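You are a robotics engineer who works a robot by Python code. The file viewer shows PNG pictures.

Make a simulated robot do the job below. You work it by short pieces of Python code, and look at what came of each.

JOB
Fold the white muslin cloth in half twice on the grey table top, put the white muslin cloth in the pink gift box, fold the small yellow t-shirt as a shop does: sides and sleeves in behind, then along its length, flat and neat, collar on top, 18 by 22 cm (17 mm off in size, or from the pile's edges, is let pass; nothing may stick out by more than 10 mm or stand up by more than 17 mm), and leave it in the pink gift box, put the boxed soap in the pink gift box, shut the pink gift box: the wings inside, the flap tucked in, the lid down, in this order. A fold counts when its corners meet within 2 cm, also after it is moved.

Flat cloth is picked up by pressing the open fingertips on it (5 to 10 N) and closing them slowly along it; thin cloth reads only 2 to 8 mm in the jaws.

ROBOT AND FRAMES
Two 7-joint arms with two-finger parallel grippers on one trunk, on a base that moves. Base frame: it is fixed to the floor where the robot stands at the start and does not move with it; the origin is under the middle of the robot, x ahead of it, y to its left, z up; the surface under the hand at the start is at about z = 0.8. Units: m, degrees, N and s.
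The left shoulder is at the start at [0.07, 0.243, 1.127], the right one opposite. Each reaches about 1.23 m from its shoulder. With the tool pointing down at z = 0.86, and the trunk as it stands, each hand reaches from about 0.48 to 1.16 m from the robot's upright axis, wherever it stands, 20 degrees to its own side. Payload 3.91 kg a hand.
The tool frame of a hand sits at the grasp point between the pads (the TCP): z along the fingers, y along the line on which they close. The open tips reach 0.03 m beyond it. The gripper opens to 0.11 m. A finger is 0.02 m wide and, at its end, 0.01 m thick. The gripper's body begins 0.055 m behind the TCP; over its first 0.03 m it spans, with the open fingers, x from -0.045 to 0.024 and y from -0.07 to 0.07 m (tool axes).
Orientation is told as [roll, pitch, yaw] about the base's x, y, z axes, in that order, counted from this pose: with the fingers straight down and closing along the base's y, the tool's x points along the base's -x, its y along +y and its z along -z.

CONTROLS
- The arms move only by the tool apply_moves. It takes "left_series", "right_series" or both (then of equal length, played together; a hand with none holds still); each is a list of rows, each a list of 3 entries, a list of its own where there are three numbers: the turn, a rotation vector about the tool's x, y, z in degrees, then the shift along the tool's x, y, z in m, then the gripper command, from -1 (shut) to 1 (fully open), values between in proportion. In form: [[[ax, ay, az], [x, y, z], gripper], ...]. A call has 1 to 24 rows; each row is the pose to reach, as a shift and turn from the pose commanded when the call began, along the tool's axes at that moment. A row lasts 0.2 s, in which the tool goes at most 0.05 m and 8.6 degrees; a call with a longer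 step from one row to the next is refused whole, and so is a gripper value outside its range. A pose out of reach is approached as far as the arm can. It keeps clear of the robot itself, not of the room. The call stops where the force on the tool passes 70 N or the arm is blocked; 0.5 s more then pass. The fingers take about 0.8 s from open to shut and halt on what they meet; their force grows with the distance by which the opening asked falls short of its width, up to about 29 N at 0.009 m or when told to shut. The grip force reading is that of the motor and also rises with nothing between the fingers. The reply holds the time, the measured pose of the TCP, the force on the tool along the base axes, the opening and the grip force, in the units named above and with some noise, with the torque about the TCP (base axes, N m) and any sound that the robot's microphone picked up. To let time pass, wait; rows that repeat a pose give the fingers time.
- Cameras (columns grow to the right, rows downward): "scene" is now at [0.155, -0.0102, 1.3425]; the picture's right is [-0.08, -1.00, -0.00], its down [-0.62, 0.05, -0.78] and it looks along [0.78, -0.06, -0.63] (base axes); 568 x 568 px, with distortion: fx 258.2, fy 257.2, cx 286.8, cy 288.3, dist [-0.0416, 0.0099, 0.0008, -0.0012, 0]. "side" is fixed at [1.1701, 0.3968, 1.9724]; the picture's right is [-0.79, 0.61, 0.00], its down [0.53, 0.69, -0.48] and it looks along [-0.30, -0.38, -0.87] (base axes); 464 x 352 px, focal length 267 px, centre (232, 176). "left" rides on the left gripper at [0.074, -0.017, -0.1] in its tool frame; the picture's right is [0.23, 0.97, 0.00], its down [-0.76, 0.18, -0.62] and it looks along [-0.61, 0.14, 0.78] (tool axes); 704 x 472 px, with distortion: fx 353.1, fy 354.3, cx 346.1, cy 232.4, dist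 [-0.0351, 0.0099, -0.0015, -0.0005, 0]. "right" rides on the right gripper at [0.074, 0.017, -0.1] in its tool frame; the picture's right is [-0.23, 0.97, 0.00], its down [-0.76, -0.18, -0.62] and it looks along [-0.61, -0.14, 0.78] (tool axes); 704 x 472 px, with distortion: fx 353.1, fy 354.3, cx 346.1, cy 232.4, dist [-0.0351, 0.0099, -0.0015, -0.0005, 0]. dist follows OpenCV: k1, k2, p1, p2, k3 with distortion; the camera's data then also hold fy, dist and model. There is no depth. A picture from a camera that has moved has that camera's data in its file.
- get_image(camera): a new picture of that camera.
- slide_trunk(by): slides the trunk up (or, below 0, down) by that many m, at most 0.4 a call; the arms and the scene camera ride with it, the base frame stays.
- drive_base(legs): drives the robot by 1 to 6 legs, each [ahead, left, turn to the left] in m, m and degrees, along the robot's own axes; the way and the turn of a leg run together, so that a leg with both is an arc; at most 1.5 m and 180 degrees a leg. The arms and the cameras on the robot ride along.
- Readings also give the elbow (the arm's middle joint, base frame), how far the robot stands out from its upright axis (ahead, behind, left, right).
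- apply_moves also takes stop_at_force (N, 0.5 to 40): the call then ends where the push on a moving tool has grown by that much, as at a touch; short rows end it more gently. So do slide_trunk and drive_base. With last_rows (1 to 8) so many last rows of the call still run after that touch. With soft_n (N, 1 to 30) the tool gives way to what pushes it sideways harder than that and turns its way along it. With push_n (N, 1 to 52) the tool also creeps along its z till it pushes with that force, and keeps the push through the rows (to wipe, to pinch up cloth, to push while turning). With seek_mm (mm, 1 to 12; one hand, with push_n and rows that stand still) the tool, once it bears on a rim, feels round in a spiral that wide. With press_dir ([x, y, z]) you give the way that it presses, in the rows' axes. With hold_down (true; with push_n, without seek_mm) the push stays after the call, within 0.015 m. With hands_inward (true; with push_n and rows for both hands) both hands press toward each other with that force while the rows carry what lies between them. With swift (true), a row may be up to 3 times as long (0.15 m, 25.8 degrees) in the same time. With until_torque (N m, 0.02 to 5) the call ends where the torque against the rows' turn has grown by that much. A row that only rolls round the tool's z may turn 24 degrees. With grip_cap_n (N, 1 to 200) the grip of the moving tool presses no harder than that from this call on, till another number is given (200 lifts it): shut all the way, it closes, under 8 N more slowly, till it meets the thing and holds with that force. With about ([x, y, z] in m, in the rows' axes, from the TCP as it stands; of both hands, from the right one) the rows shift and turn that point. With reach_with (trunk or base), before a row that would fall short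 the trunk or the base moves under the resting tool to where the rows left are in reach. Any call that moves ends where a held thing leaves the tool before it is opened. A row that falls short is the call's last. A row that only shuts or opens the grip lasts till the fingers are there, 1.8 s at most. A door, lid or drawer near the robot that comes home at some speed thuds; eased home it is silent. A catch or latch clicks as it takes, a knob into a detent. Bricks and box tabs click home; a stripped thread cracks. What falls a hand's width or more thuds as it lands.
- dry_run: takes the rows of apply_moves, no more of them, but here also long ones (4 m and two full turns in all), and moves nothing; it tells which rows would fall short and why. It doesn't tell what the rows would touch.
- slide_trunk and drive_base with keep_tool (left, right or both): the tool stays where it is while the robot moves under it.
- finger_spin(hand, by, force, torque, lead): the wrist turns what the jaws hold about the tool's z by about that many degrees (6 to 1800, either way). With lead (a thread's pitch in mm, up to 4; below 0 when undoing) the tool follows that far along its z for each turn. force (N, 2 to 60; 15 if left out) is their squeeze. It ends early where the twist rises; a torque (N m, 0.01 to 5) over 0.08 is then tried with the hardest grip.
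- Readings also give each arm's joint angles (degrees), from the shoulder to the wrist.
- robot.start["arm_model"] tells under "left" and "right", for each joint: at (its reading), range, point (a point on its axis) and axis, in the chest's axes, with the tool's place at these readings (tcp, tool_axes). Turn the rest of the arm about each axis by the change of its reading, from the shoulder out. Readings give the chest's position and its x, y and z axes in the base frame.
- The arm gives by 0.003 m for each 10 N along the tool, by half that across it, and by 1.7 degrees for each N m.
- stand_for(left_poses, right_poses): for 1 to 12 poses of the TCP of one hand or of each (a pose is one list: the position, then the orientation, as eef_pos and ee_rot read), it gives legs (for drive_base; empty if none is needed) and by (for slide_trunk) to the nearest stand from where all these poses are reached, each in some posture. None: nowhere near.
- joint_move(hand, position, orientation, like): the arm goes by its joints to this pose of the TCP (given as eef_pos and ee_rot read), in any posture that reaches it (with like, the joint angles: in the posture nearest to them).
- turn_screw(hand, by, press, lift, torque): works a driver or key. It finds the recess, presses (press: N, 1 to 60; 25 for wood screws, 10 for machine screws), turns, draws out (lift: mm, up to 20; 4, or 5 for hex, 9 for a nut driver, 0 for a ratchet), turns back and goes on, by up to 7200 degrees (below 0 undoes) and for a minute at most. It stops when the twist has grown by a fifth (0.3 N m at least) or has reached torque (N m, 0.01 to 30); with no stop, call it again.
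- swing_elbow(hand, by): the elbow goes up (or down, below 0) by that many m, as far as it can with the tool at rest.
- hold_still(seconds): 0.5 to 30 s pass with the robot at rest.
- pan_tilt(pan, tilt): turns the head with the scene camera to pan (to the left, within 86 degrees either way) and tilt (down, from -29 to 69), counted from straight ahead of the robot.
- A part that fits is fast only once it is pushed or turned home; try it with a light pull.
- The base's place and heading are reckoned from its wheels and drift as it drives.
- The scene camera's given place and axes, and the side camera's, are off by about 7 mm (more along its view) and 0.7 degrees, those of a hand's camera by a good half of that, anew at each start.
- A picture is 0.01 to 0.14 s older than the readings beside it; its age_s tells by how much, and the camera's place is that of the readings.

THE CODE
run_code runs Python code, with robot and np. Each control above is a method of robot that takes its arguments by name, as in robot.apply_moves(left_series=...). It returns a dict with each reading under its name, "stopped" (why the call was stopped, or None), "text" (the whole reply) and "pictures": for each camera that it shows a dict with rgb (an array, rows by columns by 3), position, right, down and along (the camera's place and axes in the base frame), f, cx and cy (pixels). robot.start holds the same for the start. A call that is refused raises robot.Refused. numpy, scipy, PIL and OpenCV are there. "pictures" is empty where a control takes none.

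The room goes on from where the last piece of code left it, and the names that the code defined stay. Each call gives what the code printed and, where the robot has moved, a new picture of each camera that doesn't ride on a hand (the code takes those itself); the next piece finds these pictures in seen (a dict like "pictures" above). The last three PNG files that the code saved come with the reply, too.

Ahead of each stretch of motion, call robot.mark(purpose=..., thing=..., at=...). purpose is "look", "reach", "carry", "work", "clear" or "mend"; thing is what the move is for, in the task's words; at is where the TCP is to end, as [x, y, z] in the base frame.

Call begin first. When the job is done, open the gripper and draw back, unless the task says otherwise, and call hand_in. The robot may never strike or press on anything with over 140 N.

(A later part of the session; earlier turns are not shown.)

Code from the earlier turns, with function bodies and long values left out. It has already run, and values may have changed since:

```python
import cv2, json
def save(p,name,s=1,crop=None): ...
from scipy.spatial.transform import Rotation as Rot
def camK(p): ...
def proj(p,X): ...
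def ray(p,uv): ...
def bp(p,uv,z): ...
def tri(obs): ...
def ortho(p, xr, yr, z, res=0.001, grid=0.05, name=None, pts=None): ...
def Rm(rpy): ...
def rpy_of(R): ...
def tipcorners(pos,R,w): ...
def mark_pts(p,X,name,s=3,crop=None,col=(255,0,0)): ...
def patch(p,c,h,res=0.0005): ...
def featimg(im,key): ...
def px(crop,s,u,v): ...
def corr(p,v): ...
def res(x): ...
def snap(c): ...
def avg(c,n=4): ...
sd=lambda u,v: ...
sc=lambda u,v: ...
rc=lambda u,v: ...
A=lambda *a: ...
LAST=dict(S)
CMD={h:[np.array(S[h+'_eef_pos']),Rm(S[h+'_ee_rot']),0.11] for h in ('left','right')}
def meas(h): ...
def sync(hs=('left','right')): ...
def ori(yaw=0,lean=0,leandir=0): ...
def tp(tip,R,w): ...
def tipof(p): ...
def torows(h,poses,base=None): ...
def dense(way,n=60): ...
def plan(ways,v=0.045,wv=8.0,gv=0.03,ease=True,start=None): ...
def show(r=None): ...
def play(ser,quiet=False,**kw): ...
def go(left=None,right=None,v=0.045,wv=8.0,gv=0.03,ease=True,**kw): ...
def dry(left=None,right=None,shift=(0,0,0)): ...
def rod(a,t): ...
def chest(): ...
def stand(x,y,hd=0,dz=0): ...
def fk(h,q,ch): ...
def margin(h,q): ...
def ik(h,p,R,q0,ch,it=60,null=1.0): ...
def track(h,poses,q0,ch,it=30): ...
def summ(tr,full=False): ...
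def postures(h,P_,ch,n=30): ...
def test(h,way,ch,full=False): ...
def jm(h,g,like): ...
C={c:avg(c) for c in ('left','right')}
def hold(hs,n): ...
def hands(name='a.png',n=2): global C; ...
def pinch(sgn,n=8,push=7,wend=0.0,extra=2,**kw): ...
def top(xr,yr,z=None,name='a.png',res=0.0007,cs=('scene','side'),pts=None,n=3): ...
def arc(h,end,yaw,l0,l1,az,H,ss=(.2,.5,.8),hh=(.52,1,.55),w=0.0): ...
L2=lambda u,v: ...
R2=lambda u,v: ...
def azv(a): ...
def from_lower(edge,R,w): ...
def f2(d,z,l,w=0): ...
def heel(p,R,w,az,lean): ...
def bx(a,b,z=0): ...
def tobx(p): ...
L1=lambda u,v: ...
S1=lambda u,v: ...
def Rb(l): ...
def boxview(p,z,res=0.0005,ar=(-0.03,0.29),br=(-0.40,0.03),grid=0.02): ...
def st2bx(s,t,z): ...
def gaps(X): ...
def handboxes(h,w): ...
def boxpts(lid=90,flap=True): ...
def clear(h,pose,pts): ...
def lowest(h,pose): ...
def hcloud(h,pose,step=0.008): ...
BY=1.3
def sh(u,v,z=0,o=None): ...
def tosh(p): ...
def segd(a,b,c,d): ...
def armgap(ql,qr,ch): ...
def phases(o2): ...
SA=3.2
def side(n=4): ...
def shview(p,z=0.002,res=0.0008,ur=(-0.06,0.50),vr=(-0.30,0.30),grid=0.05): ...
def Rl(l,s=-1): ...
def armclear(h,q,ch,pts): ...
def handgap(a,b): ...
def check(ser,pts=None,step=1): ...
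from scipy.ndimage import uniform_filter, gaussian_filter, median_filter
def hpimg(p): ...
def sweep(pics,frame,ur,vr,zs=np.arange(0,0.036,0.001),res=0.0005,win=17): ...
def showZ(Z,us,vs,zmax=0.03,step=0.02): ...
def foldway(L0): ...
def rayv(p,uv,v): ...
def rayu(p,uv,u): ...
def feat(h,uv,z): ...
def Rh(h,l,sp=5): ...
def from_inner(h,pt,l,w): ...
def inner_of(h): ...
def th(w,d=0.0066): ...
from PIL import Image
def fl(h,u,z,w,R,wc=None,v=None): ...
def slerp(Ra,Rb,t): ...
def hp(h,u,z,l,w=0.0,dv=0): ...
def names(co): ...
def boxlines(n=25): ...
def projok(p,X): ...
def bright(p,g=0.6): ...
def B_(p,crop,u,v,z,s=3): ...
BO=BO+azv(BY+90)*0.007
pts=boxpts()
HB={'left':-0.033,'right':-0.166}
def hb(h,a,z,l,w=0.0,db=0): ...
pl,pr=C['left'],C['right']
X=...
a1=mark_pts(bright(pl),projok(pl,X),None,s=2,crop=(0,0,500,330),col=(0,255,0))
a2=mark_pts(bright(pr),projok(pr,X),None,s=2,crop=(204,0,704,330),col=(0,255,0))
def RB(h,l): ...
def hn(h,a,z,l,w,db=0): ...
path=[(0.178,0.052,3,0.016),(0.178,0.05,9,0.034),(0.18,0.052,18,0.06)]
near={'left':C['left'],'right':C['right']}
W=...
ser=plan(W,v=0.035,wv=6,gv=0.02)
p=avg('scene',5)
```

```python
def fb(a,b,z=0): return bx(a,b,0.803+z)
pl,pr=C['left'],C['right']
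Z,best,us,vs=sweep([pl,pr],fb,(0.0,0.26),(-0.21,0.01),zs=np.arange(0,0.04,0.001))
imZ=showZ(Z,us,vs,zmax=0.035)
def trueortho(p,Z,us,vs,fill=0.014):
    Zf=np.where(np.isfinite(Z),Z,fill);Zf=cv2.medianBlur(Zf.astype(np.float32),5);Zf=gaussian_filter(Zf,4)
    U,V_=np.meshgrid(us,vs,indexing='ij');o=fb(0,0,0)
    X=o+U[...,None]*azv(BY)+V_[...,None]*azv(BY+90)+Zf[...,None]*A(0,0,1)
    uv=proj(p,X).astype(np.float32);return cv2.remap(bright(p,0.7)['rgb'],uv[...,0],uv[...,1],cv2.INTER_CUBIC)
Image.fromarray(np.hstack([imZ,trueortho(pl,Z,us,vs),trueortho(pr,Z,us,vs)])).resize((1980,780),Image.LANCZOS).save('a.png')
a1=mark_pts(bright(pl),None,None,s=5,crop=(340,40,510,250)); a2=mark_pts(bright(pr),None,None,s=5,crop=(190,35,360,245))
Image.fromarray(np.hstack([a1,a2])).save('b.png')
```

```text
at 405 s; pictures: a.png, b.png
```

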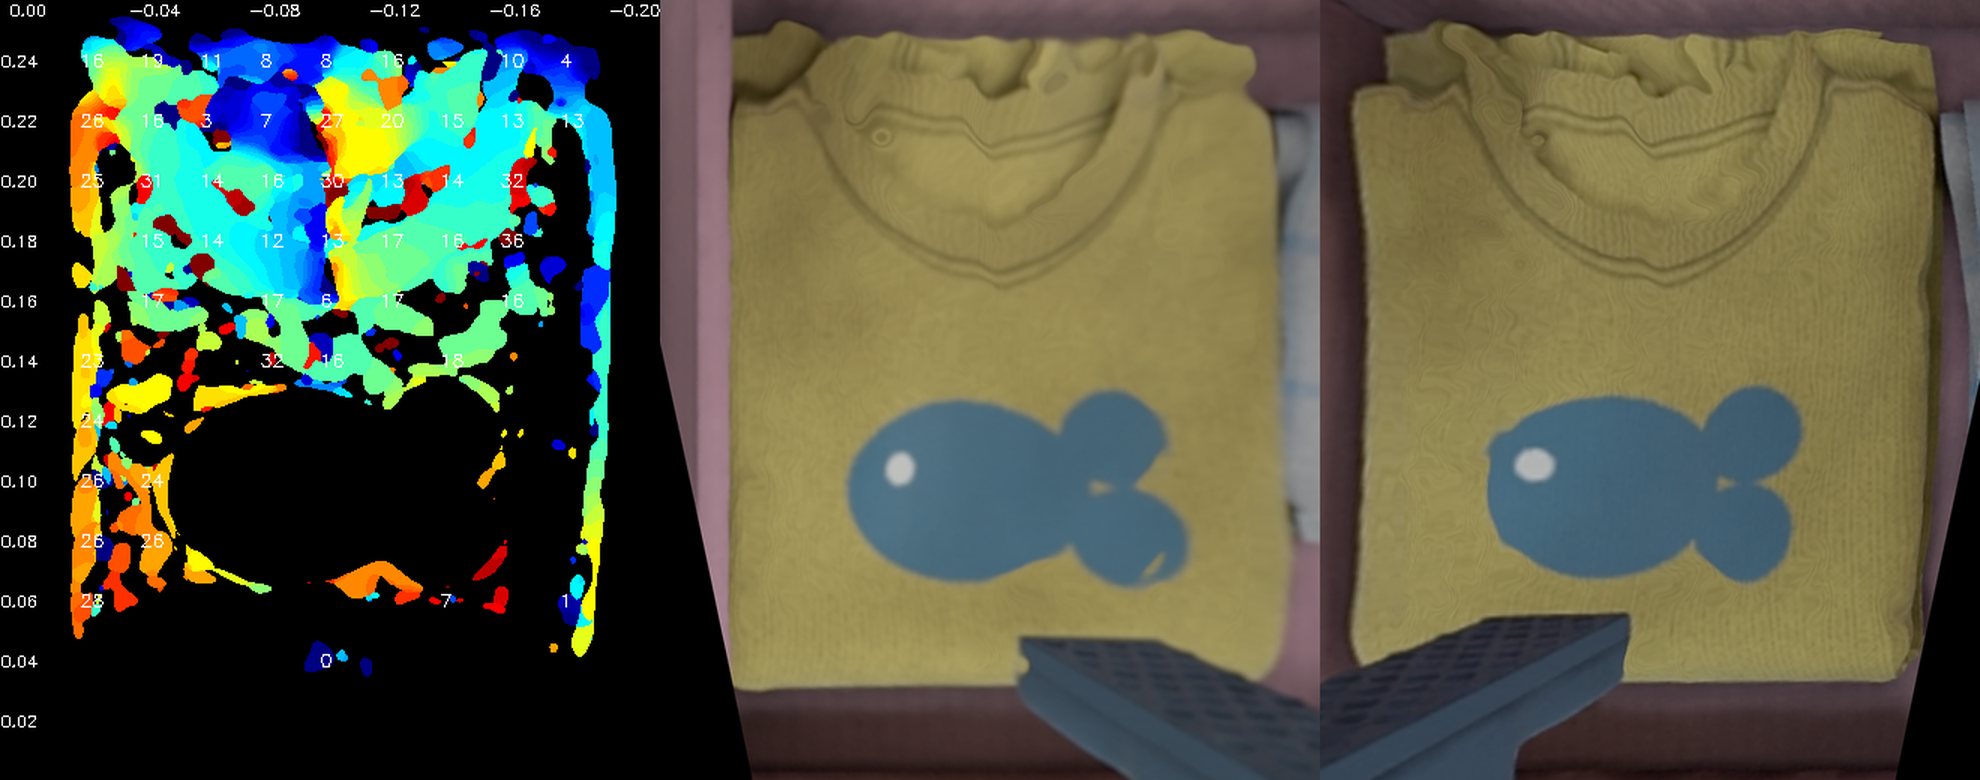

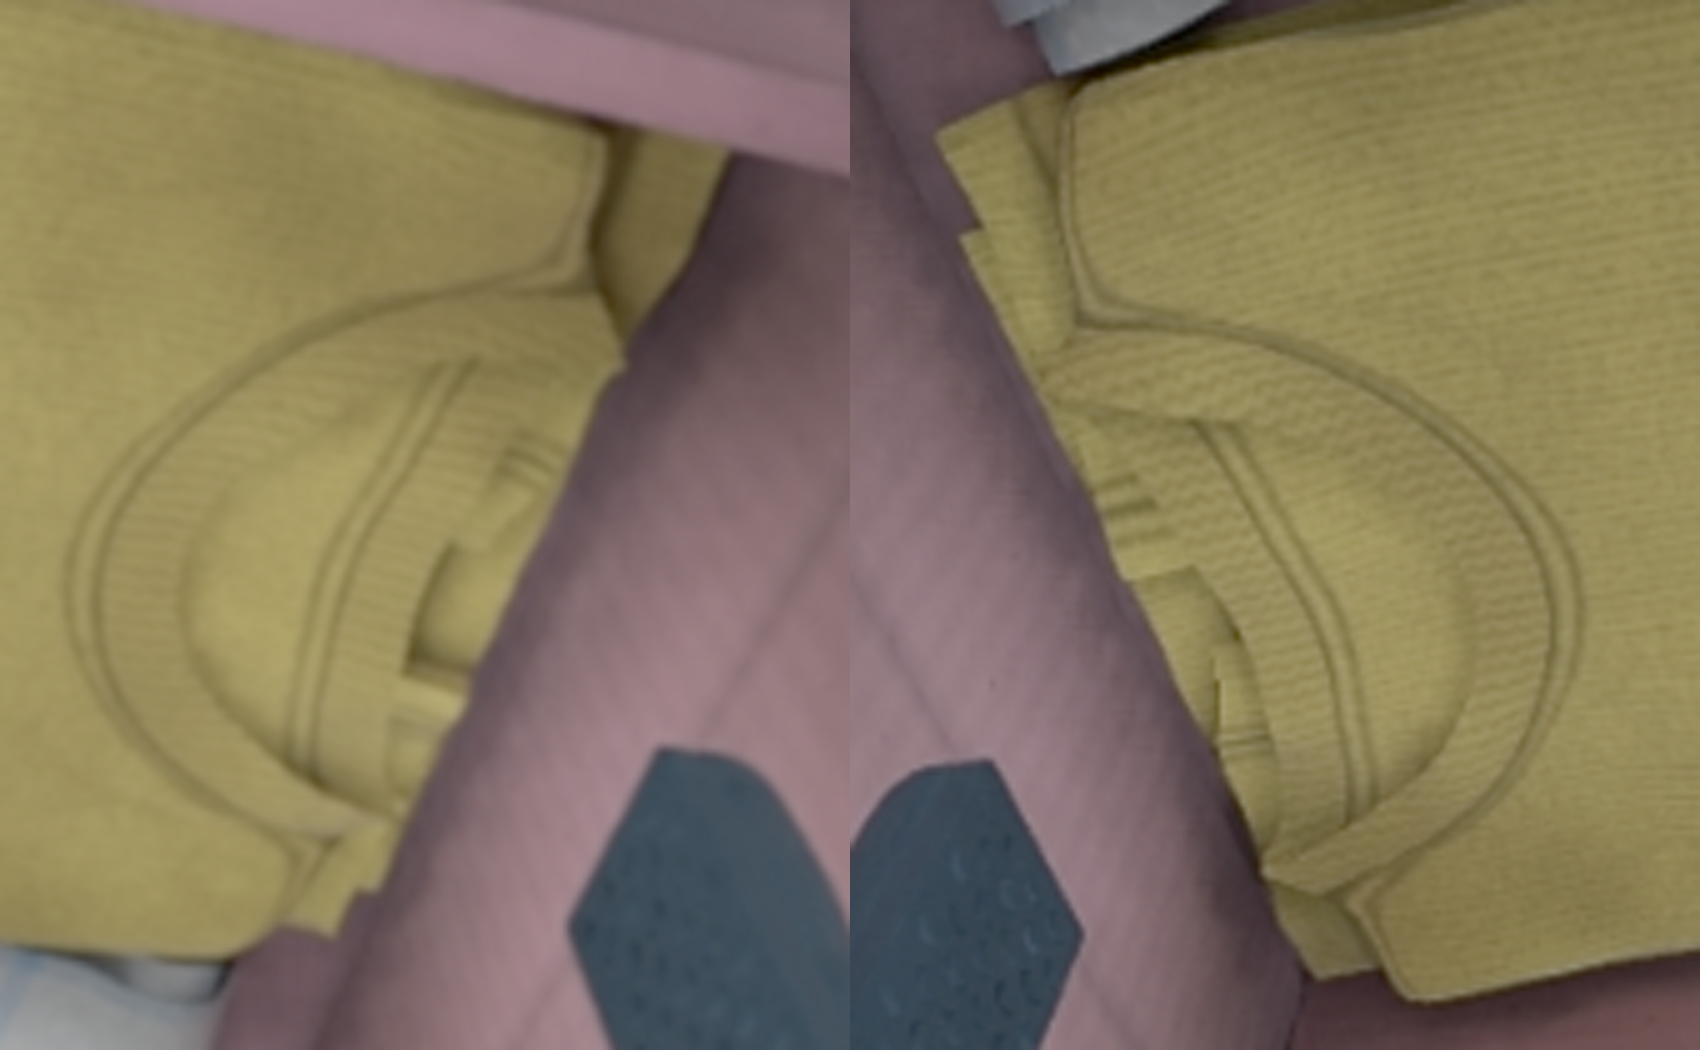

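```python
def centroid(p,uv,kind,r=10):
    im=p['rgb'].astype(float);u,v=map(int,uv);sub=im[v-r:v+r+1,u-r:u+r+1]
    w=np.clip(sub.min(2)-(sub.min(2).max()*0.7),0,None)
    yy,xx=np.mgrid[v-r:v+r+1,u-r:u+r+1];return ((w*xx).sum()/w.sum(),(w*yy).sum()/w.sum())
def T3(o):
    X,e=tri(o);b=tobx(X);return np.round([b[0],b[1],b[2]-0.803],4),e
print('eye',T3([(pl,centroid(pl,(288,102),0)),(pr,centroid(pr,(1112-704,173),0))]))
cl=(340,40);cr=(190,35)
print('L seam corner',T3([(pl,px(cl,5,578,272)),(pr,px(cr,5,1355-850,900))]))
print('R seam corner',T3([(pl,px(cl,5,315,848)),(pr,px(cr,5,1088-850,310))]))
print('L neck pt',T3([(pl,px(cl,5,625,365)),(pr,px(cr,5,1263-850,866))]))
print('R neck pt',T3([(pl,px(cl,5,385,822)),(pr,px(cr,5,1042-850,380))]))
print('R hem corner',T3([(pl,px(cl,5,333,936)),(pr,px(cr,5,938-850,131))]))
print('R hem corner2',T3([(pl,px(cl,5,380,890)),(pr,px(cr,5,960-850,236))]))
print('L shoulder',T3([(pl,px(cl,5,605,135)),(pr,px(cr,5,1410-850,997))]))
print('L hem',T3([(pl,px(cl,5,733,153)),(pr,px(cr,5,1315-850,977))]))
print('R shoulder',T3([(pl,px(cl,5,240,955)),(pr,px(cr,5,1075-850,92))]))
a1=mark_pts(bright(pl),None,None,s=4,crop=(160,0,400,250)); a2=mark_pts(bright(pr),None,None,s=4,crop=(290,0,530,250))
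Image.fromarray(np.hstack([a1,a2])).save('a.png')
Z2,best2,us2,vs2=sweep([near['left'],near['right']],fb,(0.0,0.26),(-0.21,0.01),zs=np.arange(0,0.04,0.001))
Image.fromarray(showZ(Z2,us2,vs2,zmax=0.035)).resize((880,1040)).save('b.png')
```

```text
eye (array([ 0.1046, -0.0665,  0.0213]), [0.0006, 0.0006])
L seam corner (array([ 0.2303, -0.0352,  0.018 ]), [0.0005, 0.0005])
R seam corner (array([ 0.233 , -0.1613,  0.011 ]), [0.0012, 0.0012])
L neck pt (array([ 0.2453, -0.048 ,  0.0182]), [0.0002, 0.0002])
R neck pt (array([ 0.2453, -0.1519,  0.0114]), [0.0016, 0.0016])
R hem corner (array([ 0.2482, -0.1907,  0.0035]), [0.0006, 0.0006])
R hem corner2 (array([ 0.2528, -0.1749,  0.0044]), [0.0001, 0.0001])
L shoulder (array([ 0.2233, -0.0133,  0.0255]), [0.0005, 0.0005])
L hem (array([ 0.2472, -0.0139,  0.016 ]), [0.0002, 0.0002])
R shoulder (array([ 0.2237, -0.1927,  0.0106]), [0.0018, 0.0018])
at 405 s; pictures: a.png, b.png
```

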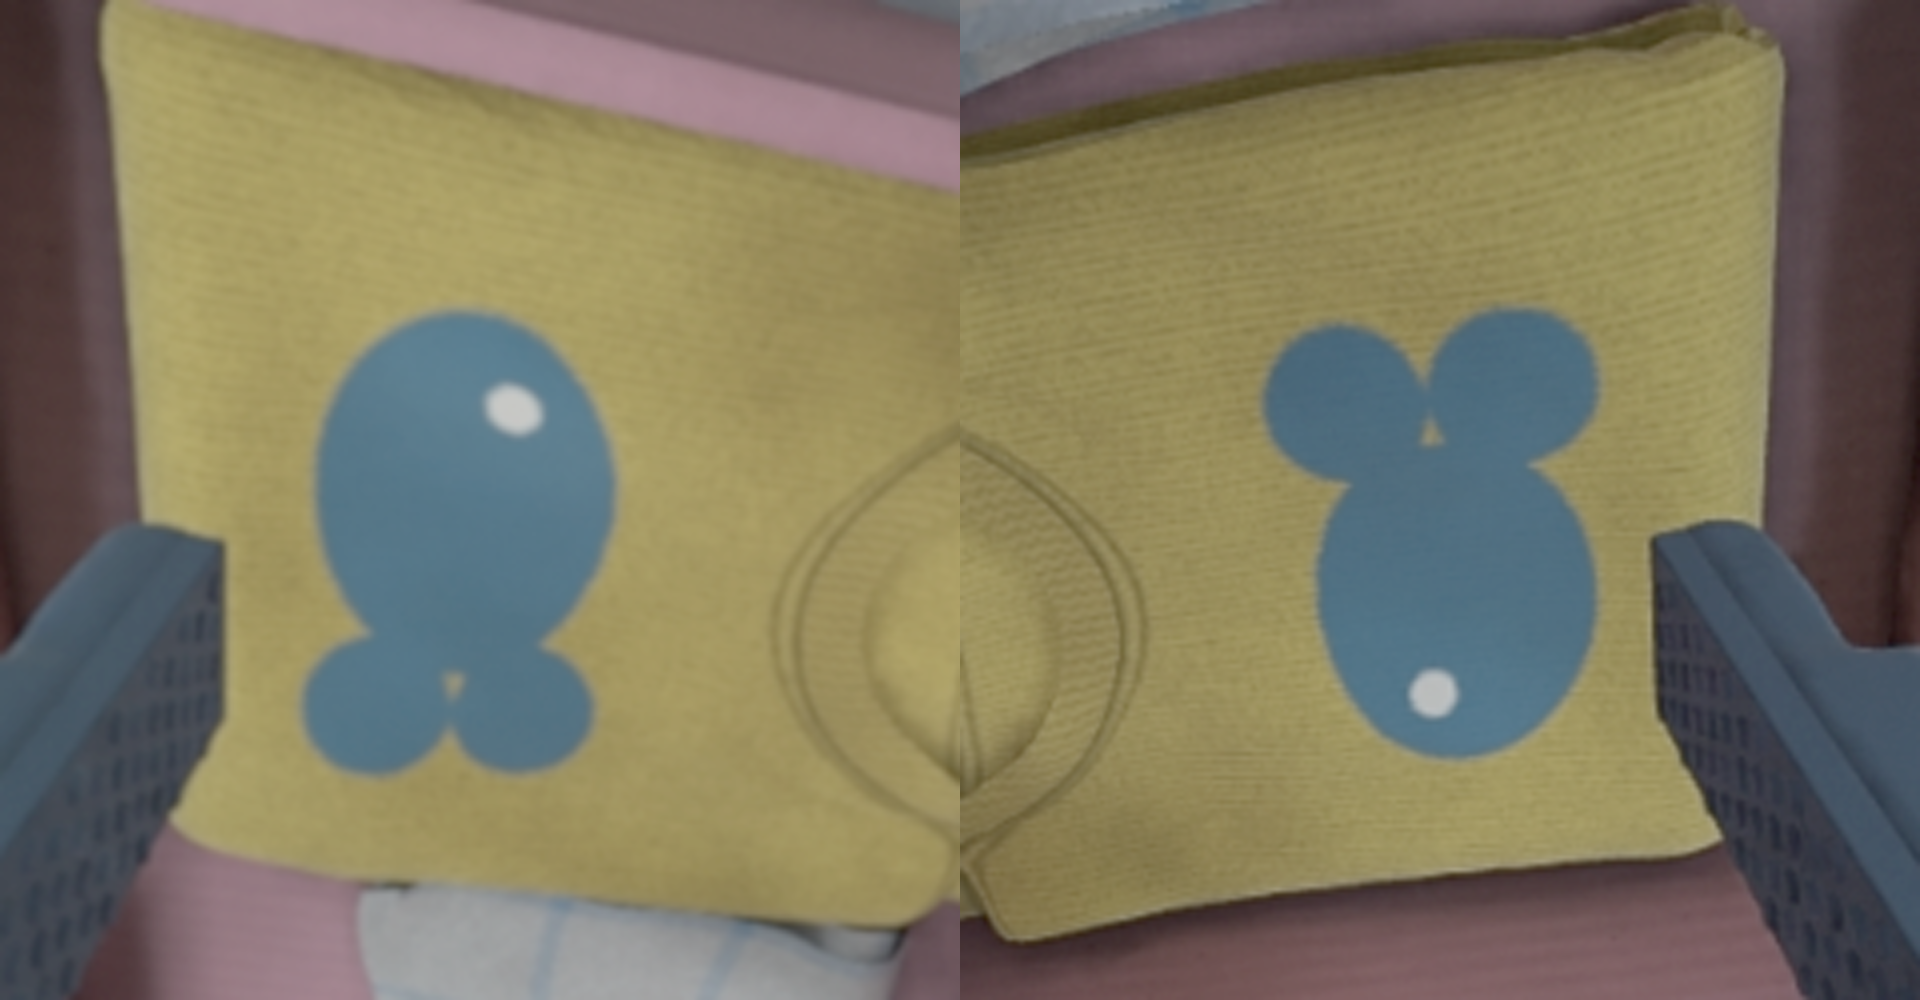

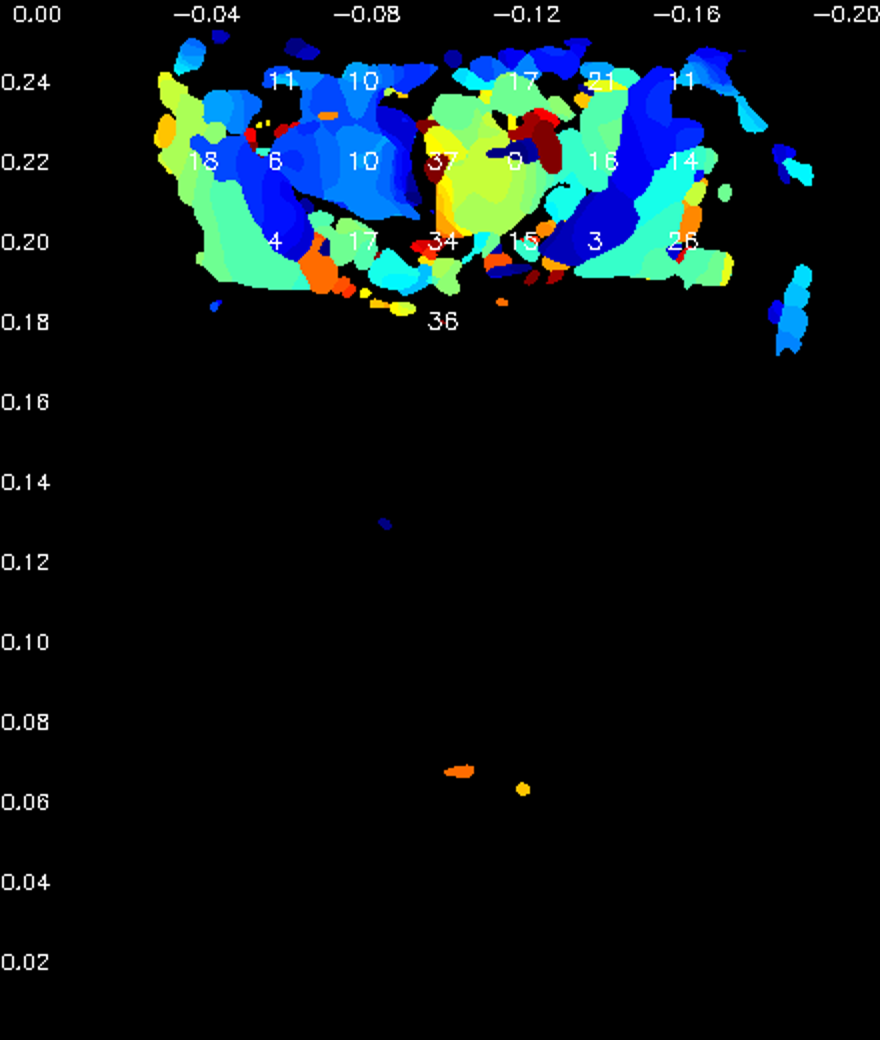

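```python
far={'left':pl,'right':pr,'scene':p}
HB={'left':-0.043,'right':-0.162}
W={h:[hb(h,0.07,0.10,2,0.04),hb(h,0.036,0.042,0,0.0)] for h in ('left','right')}
ser=plan(W,v=0.035,wv=6,gv=0.025)
check(ser,pts)
robot.mark(purpose='reach',thing='small yellow t-shirt',at=list(map(float,W['right'][-1][0])))
r=play(ser)
hands('a.png',5)
pl,pr=C['left'],C['right']
Z,best,us,vs=sweep([pl,pr],fb,(0.0,0.26),(-0.21,0.01),zs=np.arange(0.005,0.04,0.001))
Image.fromarray(showZ(Z,us,vs,zmax=0.035,step=0.01*2)).resize((880,1040)).save('b.png')
```

```text
left maxerr 0.000 minmargin 29 qend [ 57.  40. -89. 112.  60. -77. -14.] low ('body', 0.1266) box ('f-', 0.026) arm 0.096
right maxerr 0.000 minmargin 33 qend [ 58.  36. -90. 110.  61. -77. -16.] low ('body', 0.1266) box ('f+', 0.026) arm 0.096
rows 6 armgap 0.124 handgap 0.039
t 407.2 stopped None
left tip [ 0.716  -0.6184  0.8462] rot [-0.3, -4.7, -88.8] err [-1.  -1.7  1.2] F [0.4, -0.2, 2.3] w 0.0602 gf 0.3 q [44.2, 38.7, -73.0, 113.1, 54.3, -86.1, -19.2]
right tip [ 0.7191 -0.7382  0.8459] rot [0.0, -4.8, 91.3] err [-0.7 -2.3  0.9] F [-1.7, -0.3, 4.2] w 0.0604 gf 0.8 q [52.5, 35.7, -82.9, 111.0, 57.4, -81.8, -18.0]
left joints allow a turn about the tool's z of: [160.0, -230.0] | right joints allow a turn about the tool's z of: [240.0, -160.0]
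at 409 s; pictures: scene, side, a.png, b.png
```

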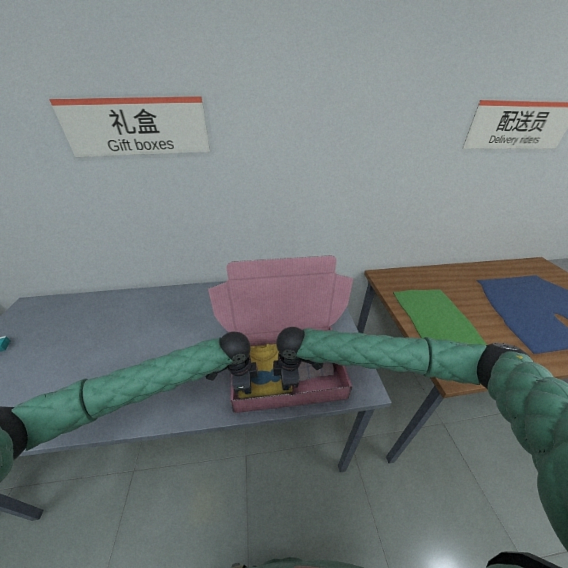

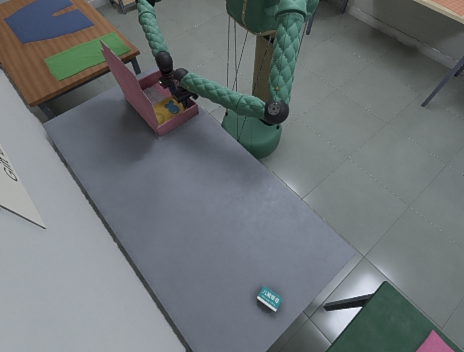

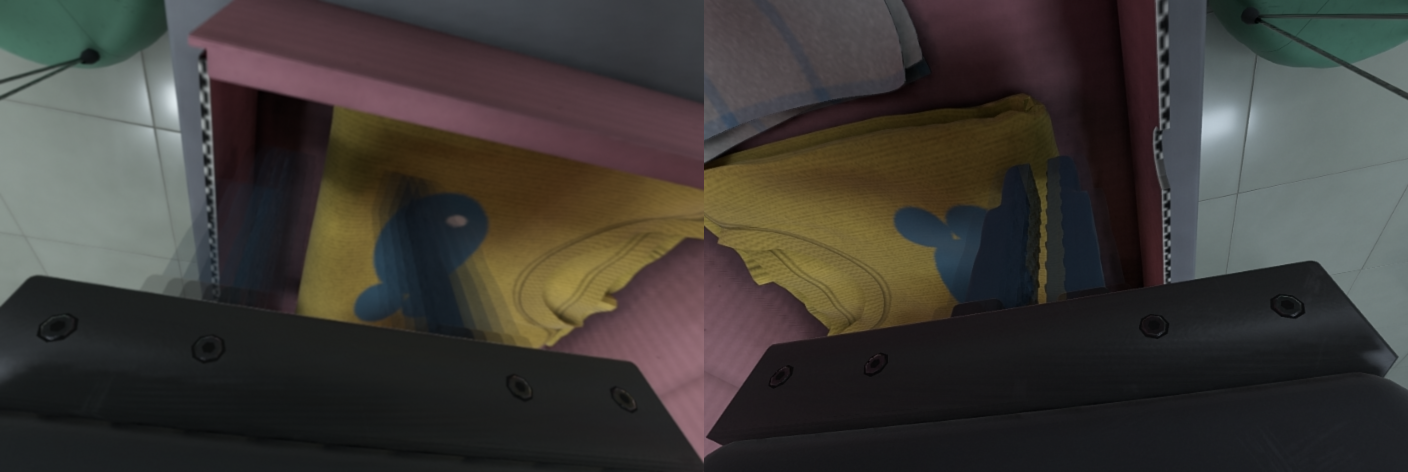

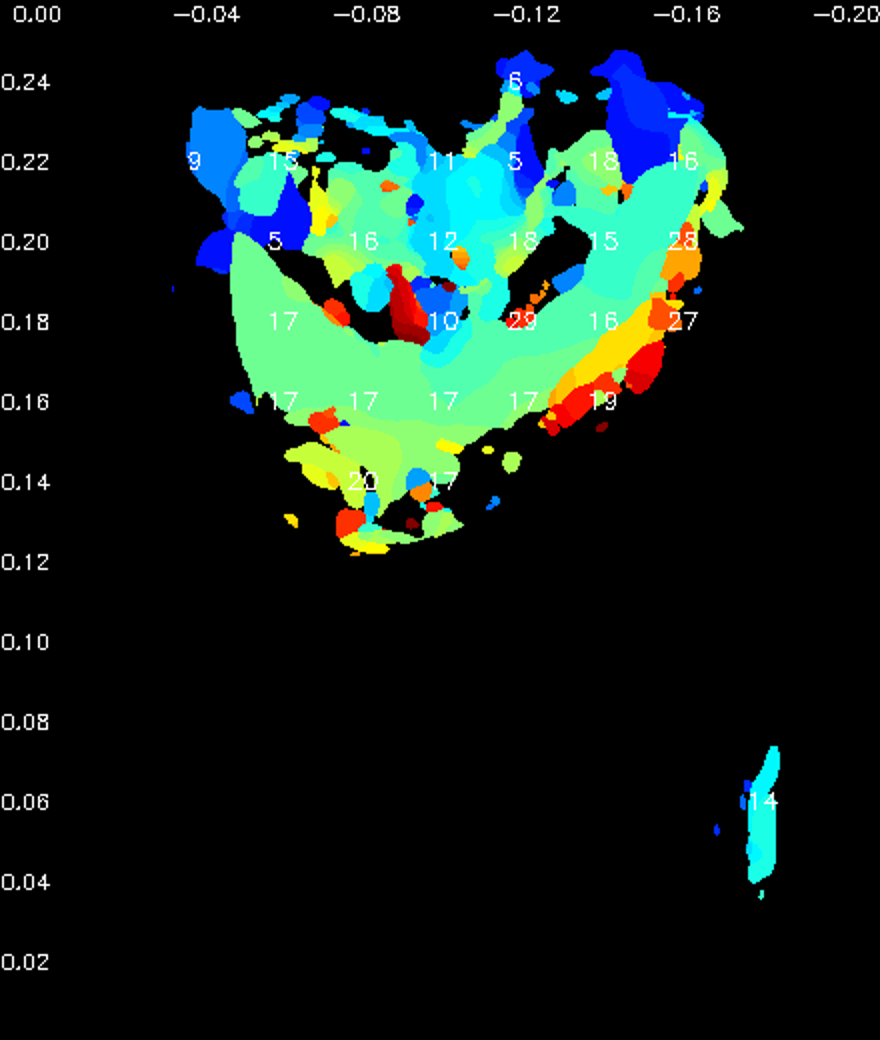

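```python
hands('b.png',5); pl,pr=C['left'],C['right']; p=avg('scene',5)
a1=mark_pts(bright(pl),projok(pl,boxlines()),None,s=2,crop=(150,0,704,360),col=(0,255,0))
a2=mark_pts(bright(pr),projok(pr,boxlines()),None,s=2,crop=(0,0,554,360),col=(0,255,0))
Image.fromarray(np.hstack([a1,a2])).save('a.png')
b1=mark_pts(far['scene'],None,None,s=5,crop=(200,245,370,420));b2=mark_pts(p,None,None,s=5,crop=(200,245,370,420))
Image.fromarray(np.hstack([b1,b2])).save('b.png')
print(np.array(far['scene']['position']),np.array(p['position']))
```

```text
[ 0.26740802 -0.69744114  1.61829829] [ 0.26570464 -0.69754162  1.61789801]
at 409 s; pictures: b.png
```

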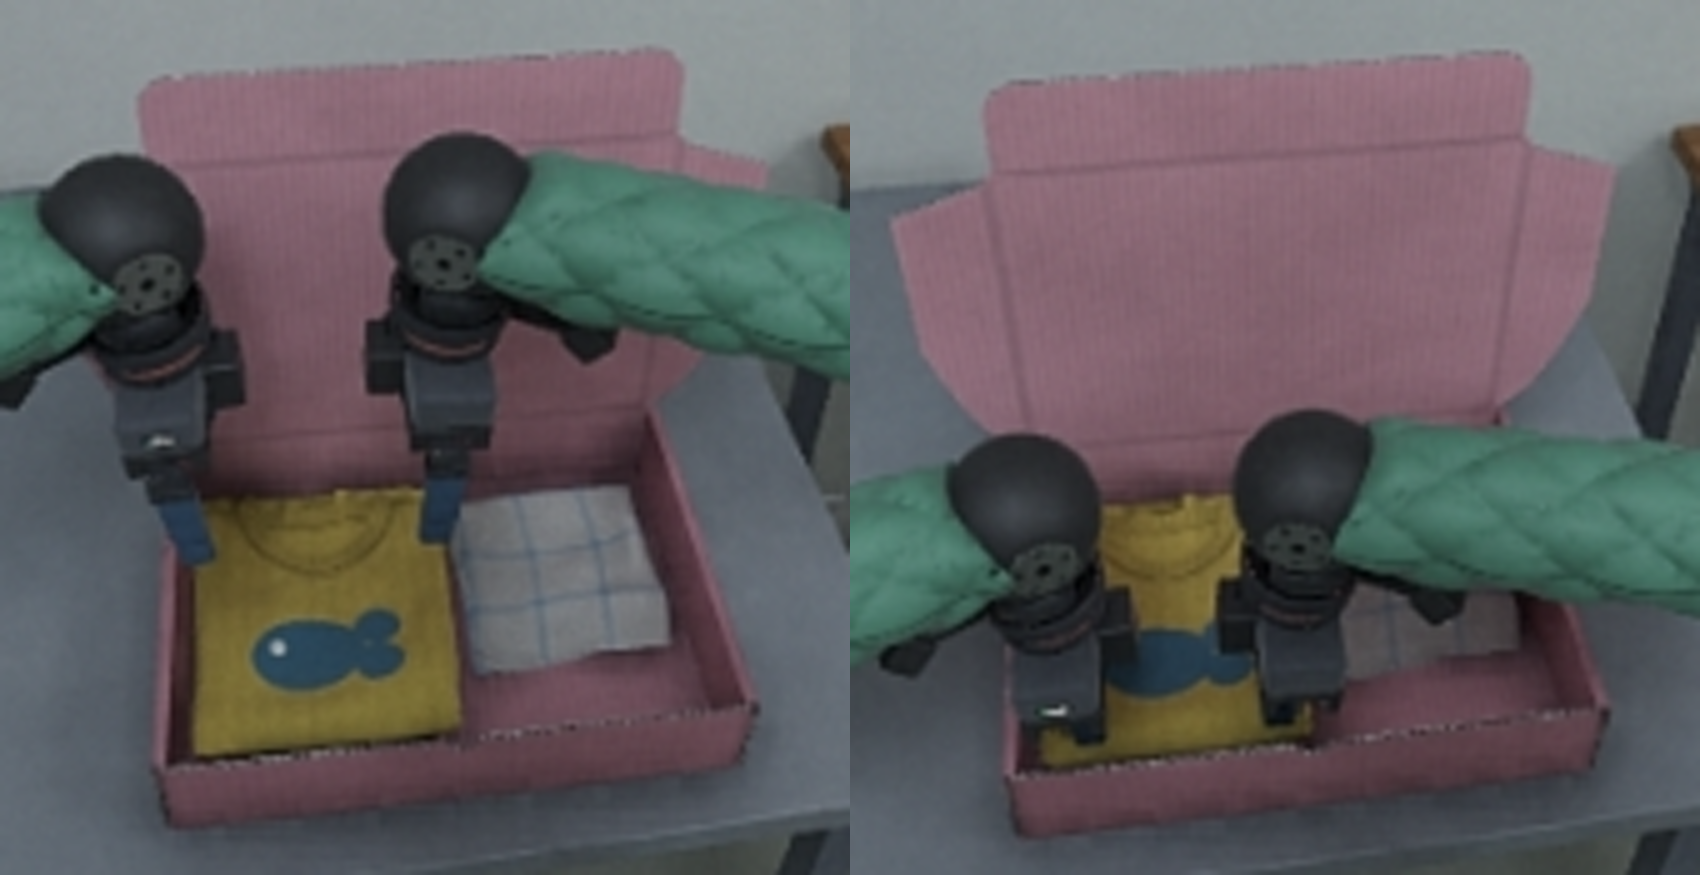

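```python
Image.fromarray(np.hstack([a1,a2])).save('d.png')
print(a1.shape)
```

```text
(720, 1108, 3)
at 409 s; pictures: none, as the robot has not moved
```

```python
Image.fromarray(a1).save('a.png');Image.fromarray(a2).save('b.png')
```

```text
at 409 s; pictures: a.png, b.png
```

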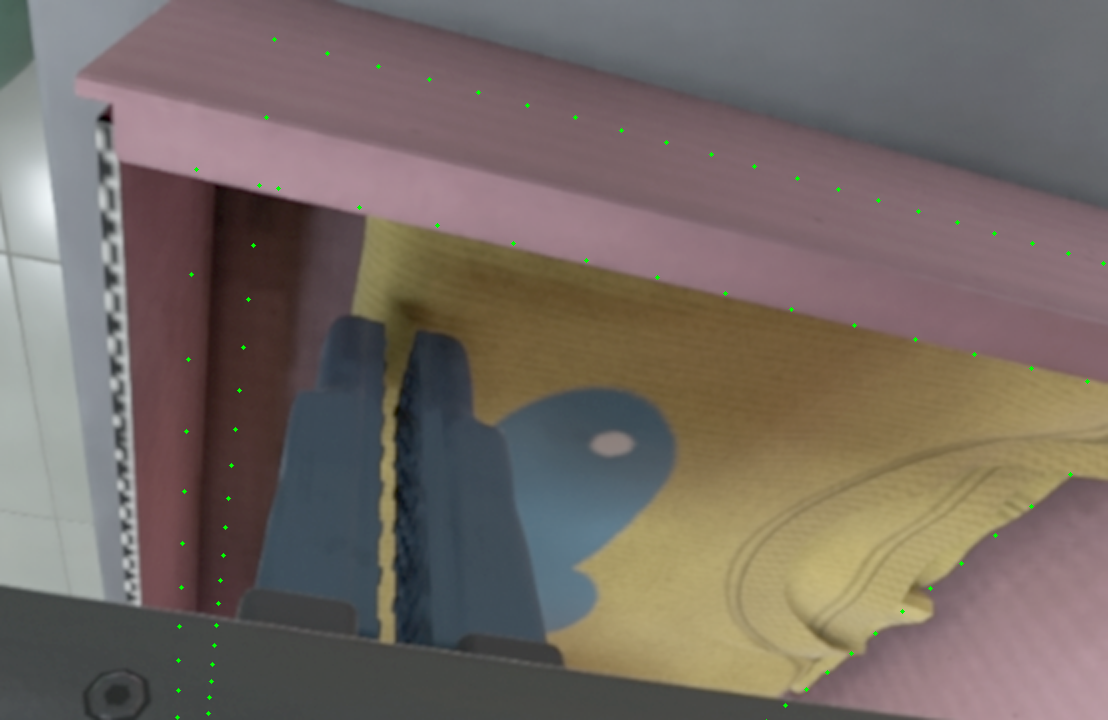

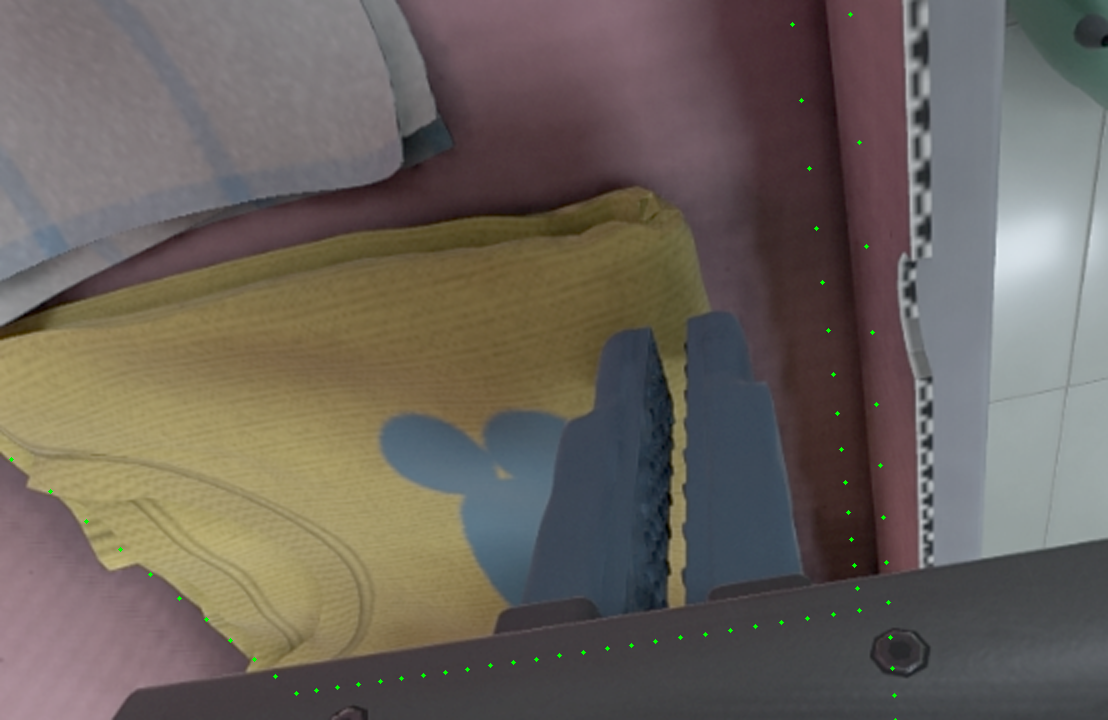

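```python
print('front inner top',B_(pl,(150,0),120,165,0.872,2),B_(pl,(150,0),138,590,0.872,2),B_(pr,(0,0),903,10,0.872,2),B_(pr,(0,0),918,560,0.872,2))
print('front floor',B_(pl,(150,0),215,190,0.803,2),B_(pl,(150,0),197,600,0.803,2),B_(pr,(0,0),828,10,0.803,2),B_(pr,(0,0),877,570,0.803,2))
print('left inner top',B_(pl,(150,0),125,163,0.872,2),B_(pl,(150,0),1100,381,0.872,2))
print('eye',T3([(pl,centroid(pl,px((150,0),2,612,444),0,14)),(far['scene'] and p,proj(p,fb(0.096,-0.0665,0.0213)))]))
print('eye on z',B_(pl,(150,0),612,444,0.803+0.0213,2))
print('fold edge L',B_(pl,(150,0),366,218,0.803+0.013,2),B_(pl,(150,0),353,310,0.803+0.013,2),'R',B_(pr,(0,0),690,230,0.816,2),B_(pr,(0,0),708,305,0.816,2))
r=robot.hold_still(0.5);LAST.update(r);show(r);print(r['left_mean force'],r['right_mean force'])
```

```text
front inner top [-0.0095 -0.0016  0.872 ] [-0.009  -0.0937  0.872 ] [-0.0062 -0.2247  0.872 ] [-0.0069 -0.1192  0.872 ]
front floor [-0.0099 -0.0337  0.803 ] [-0.0081 -0.1955  0.803 ] [-0.0075 -0.2113  0.803 ] [-0.0082 -0.0246  0.803 ]
left inner top [-0.0089 -0.0012  0.872 ] [1.407e-01 5.000e-04 8.720e-01]
eye (array([ 0.0973, -0.0665,  0.0214]), [0.0012, 0.0012])
eye on z [ 0.0987 -0.0671  0.8243]
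fold edge L [ 0.0248 -0.0264  0.816 ] [ 0.0262 -0.0492  0.816 ] R [ 0.0292 -0.1782  0.816 ] [ 0.0293 -0.1585  0.816 ]
Traceback (most recent call last):
  File "code182", line 7, in <module>
    r=robot.hold_still(0.5);LAST.update(r);show(r);print(r['left_mean force'],r['right_mean force'])
TypeError: Robot.__getattr__.<locals>.call() takes 0 positional arguments but 1 was given
at 409 s; pictures: none, as the robot has not moved
```

```python
BO=BO+azv(BY)*-0.0075+azv(BY+90)*-0.001; BY=2.0; pts=boxpts()
print('knot',T3([(pr,px((0,0),2,655,207)),(far['right'],px((290,0),4,1737-960,22))]),T3([(pr,px((0,0),2,625,226)),(far['right'],px((290,0),4,1700-960,36))]))
for h in CMD:
    pm,Rmm=meas(h); print(h,tobx(pm+Rmm[:,2]*0.03)-A(0,0,0.803),tobx(tipof(CMD[h]))-A(0,0,0.803))
OFF={'left':A(-0.0005,-0.0015,0.0006),'right':A(-0.0004,-0.0022,0.0005)}
def hq(h,a,z,l=0,w=0.0,db=0):
    q=hb(h,a,z,l,w,db);return (q[0]-OFF[h],q[1],q[2])
W={h:[hq(h,0.042,0.021)] for h in ('left','right')}
ser=plan(W,v=0.008,ease=False)
robot.mark(purpose='work',thing='small yellow t-shirt',at=list(map(float,W['right'][-1][0])))
r=play(ser,grip_cap_n=200)
before={'left':pl,'right':pr}
hands('a.png',5); pl,pr=C['left'],C['right']
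def feats(pl,pr):
    o=[]
    for p_ in (pl,pr):
        uv=proj(p_,fb(0.105,-0.0665,0.0213));o.append(uv)
    return o
print(feats(pl,pr))
Image.fromarray(np.hstack([mark_pts(bright(pl),None,None,s=2,crop=(230,50,704,360)),mark_pts(bright(pr),None,None,s=2,crop=(0,50,474,360))])).save('a.png')
```

```text
knot (array([ 0.0427, -0.1817,  0.0018]), [0.0015, 0.0015]) (array([ 0.0501, -0.1819,  0.0077]), [0.002, 0.002])
left [ 0.04178316 -0.04406907  0.04320129] [ 0.04298364 -0.04252831  0.042     ]
right [ 0.04074786 -0.1639354   0.04290521] [ 0.04152982 -0.16151942  0.042     ]
t 410.5 stopped None
left tip [ 0.7157 -0.6171  0.8246] rot [-0.2, -5.0, -88.3] err [-0.9 -1.3  1.2] F [0.7, -0.6, 0.6] w 0.0 gf 22.6 q [43.0, 38.6, -73.5, 111.6, 53.0, -84.3, -19.6]
right tip [ 0.7202 -0.7359  0.8237] rot [0.3, -5.0, 91.8] err [-0.4 -1.9  0.2] F [-0.3, -0.3, 0.5] w 0.0 gf 22.6 q [51.9, 35.1, -84.0, 109.0, 56.8, -80.0, -19.1]
left joints allow a turn about the tool's z of: [170.0, -240.0] | right joints allow a turn about the tool's z of: [250.0, -160.0]
[array([464.68909289, 252.78920274]), array([277.88663994, 324.13340596])]
at 410 s; pictures: scene, side, a.png
```

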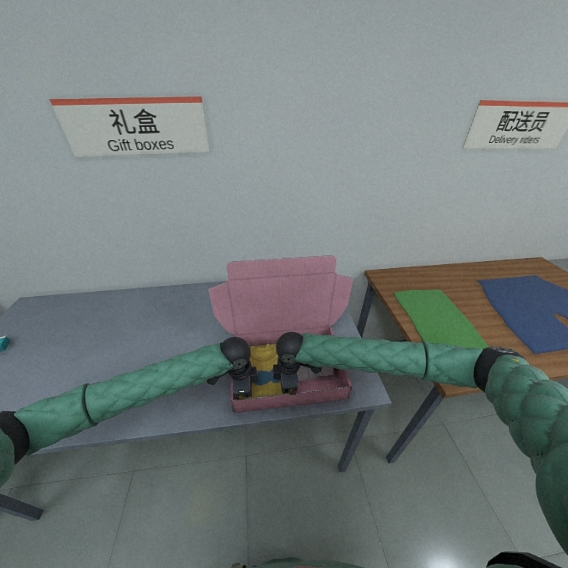

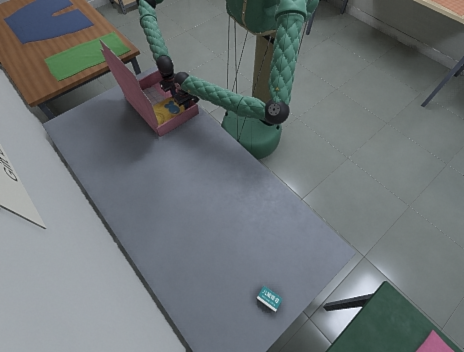

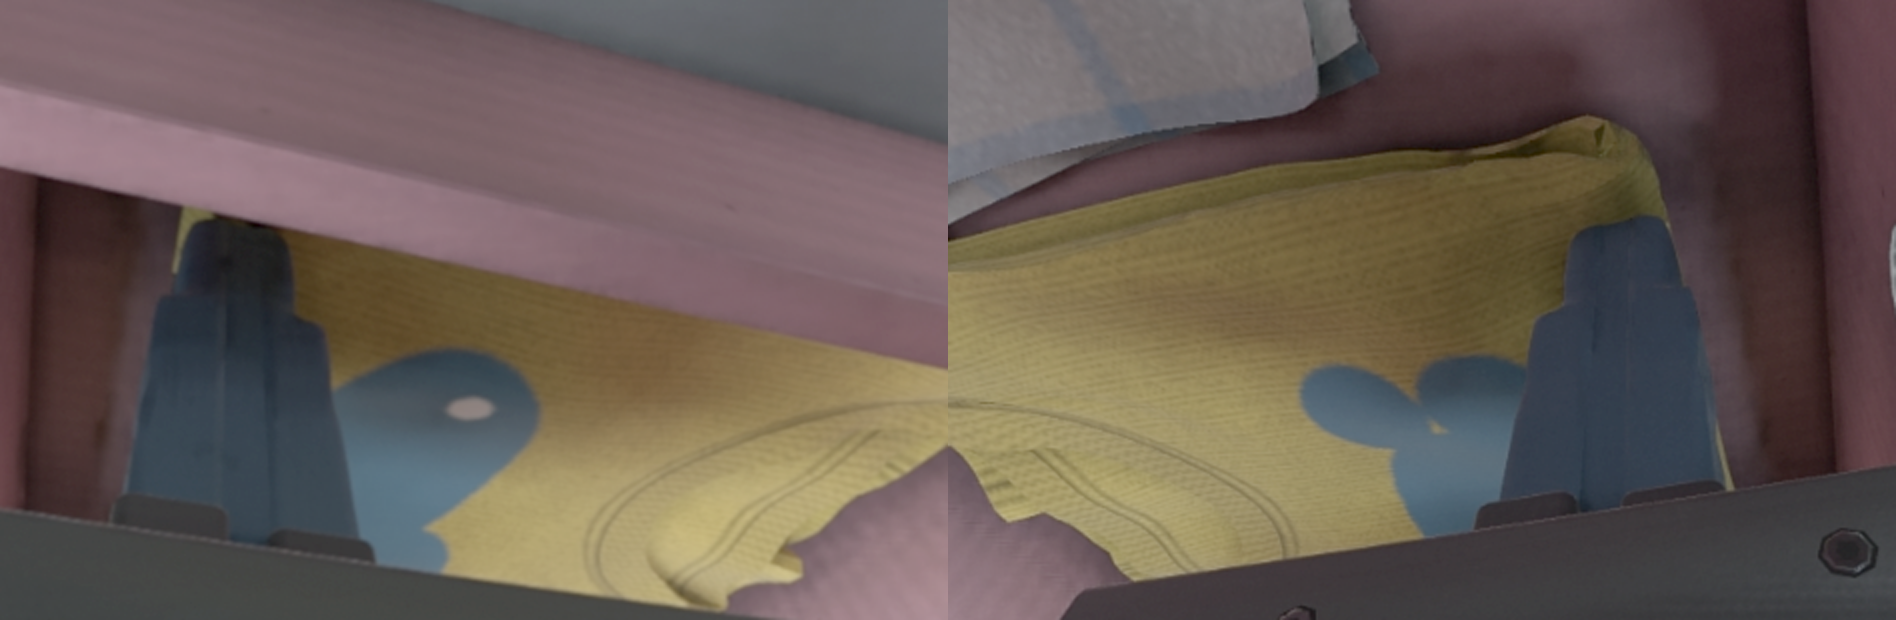

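```python
b0={'left':pl,'right':pr}
W={h:[hq(h,0.054,0.0195)] for h in ('left','right')}
ser=plan(W,v=0.003,ease=False)
robot.mark(purpose='work',thing='small yellow t-shirt',at=list(map(float,W['right'][-1][0])))
r=play(ser)
hands('a.png',5); pl,pr=C['left'],C['right']
def bv(p,z,ar=(0.0,0.27),br=(-0.22,0.0),res=0.0005): return np.array(boxview(bright(p),0.803+z,res=res,ar=ar,br=br,grid=0.02))
ims=[bv(q,0.013) for q in (b0['left'],pl,b0['right'],pr)]
Image.fromarray(np.hstack(ims)).save('b.png')
Image.fromarray(np.hstack([mark_pts(bright(pl),None,None,s=2,crop=(230,50,704,360)),mark_pts(bright(pr),None,None,s=2,crop=(0,50,474,360))])).save('a.png')
```

```text
t 411.9 stopped None
left tip [ 0.7282 -0.6167  0.823 ] rot [-0.2, -5.0, -88.3] err [-0.4 -1.3  1.1] F [0.0, -0.5, 0.3] w 0.0 gf 22.8 q [43.4, 38.1, -73.2, 110.1, 53.5, -84.0, -20.6]
right tip [ 0.7325 -0.736   0.8229] rot [0.3, -5.0, 91.8] err [-0.1 -2.4  0.9] F [-0.3, -0.3, 0.5] w 0.0 gf 23.1 q [52.2, 34.7, -83.7, 107.6, 57.3, -79.8, -20.1]
left joints allow a turn about the tool's z of: [160.0, -250.0] | right joints allow a turn about the tool's z of: [250.0, -160.0]
at 412 s; pictures: scene, side, b.png, a.png
```

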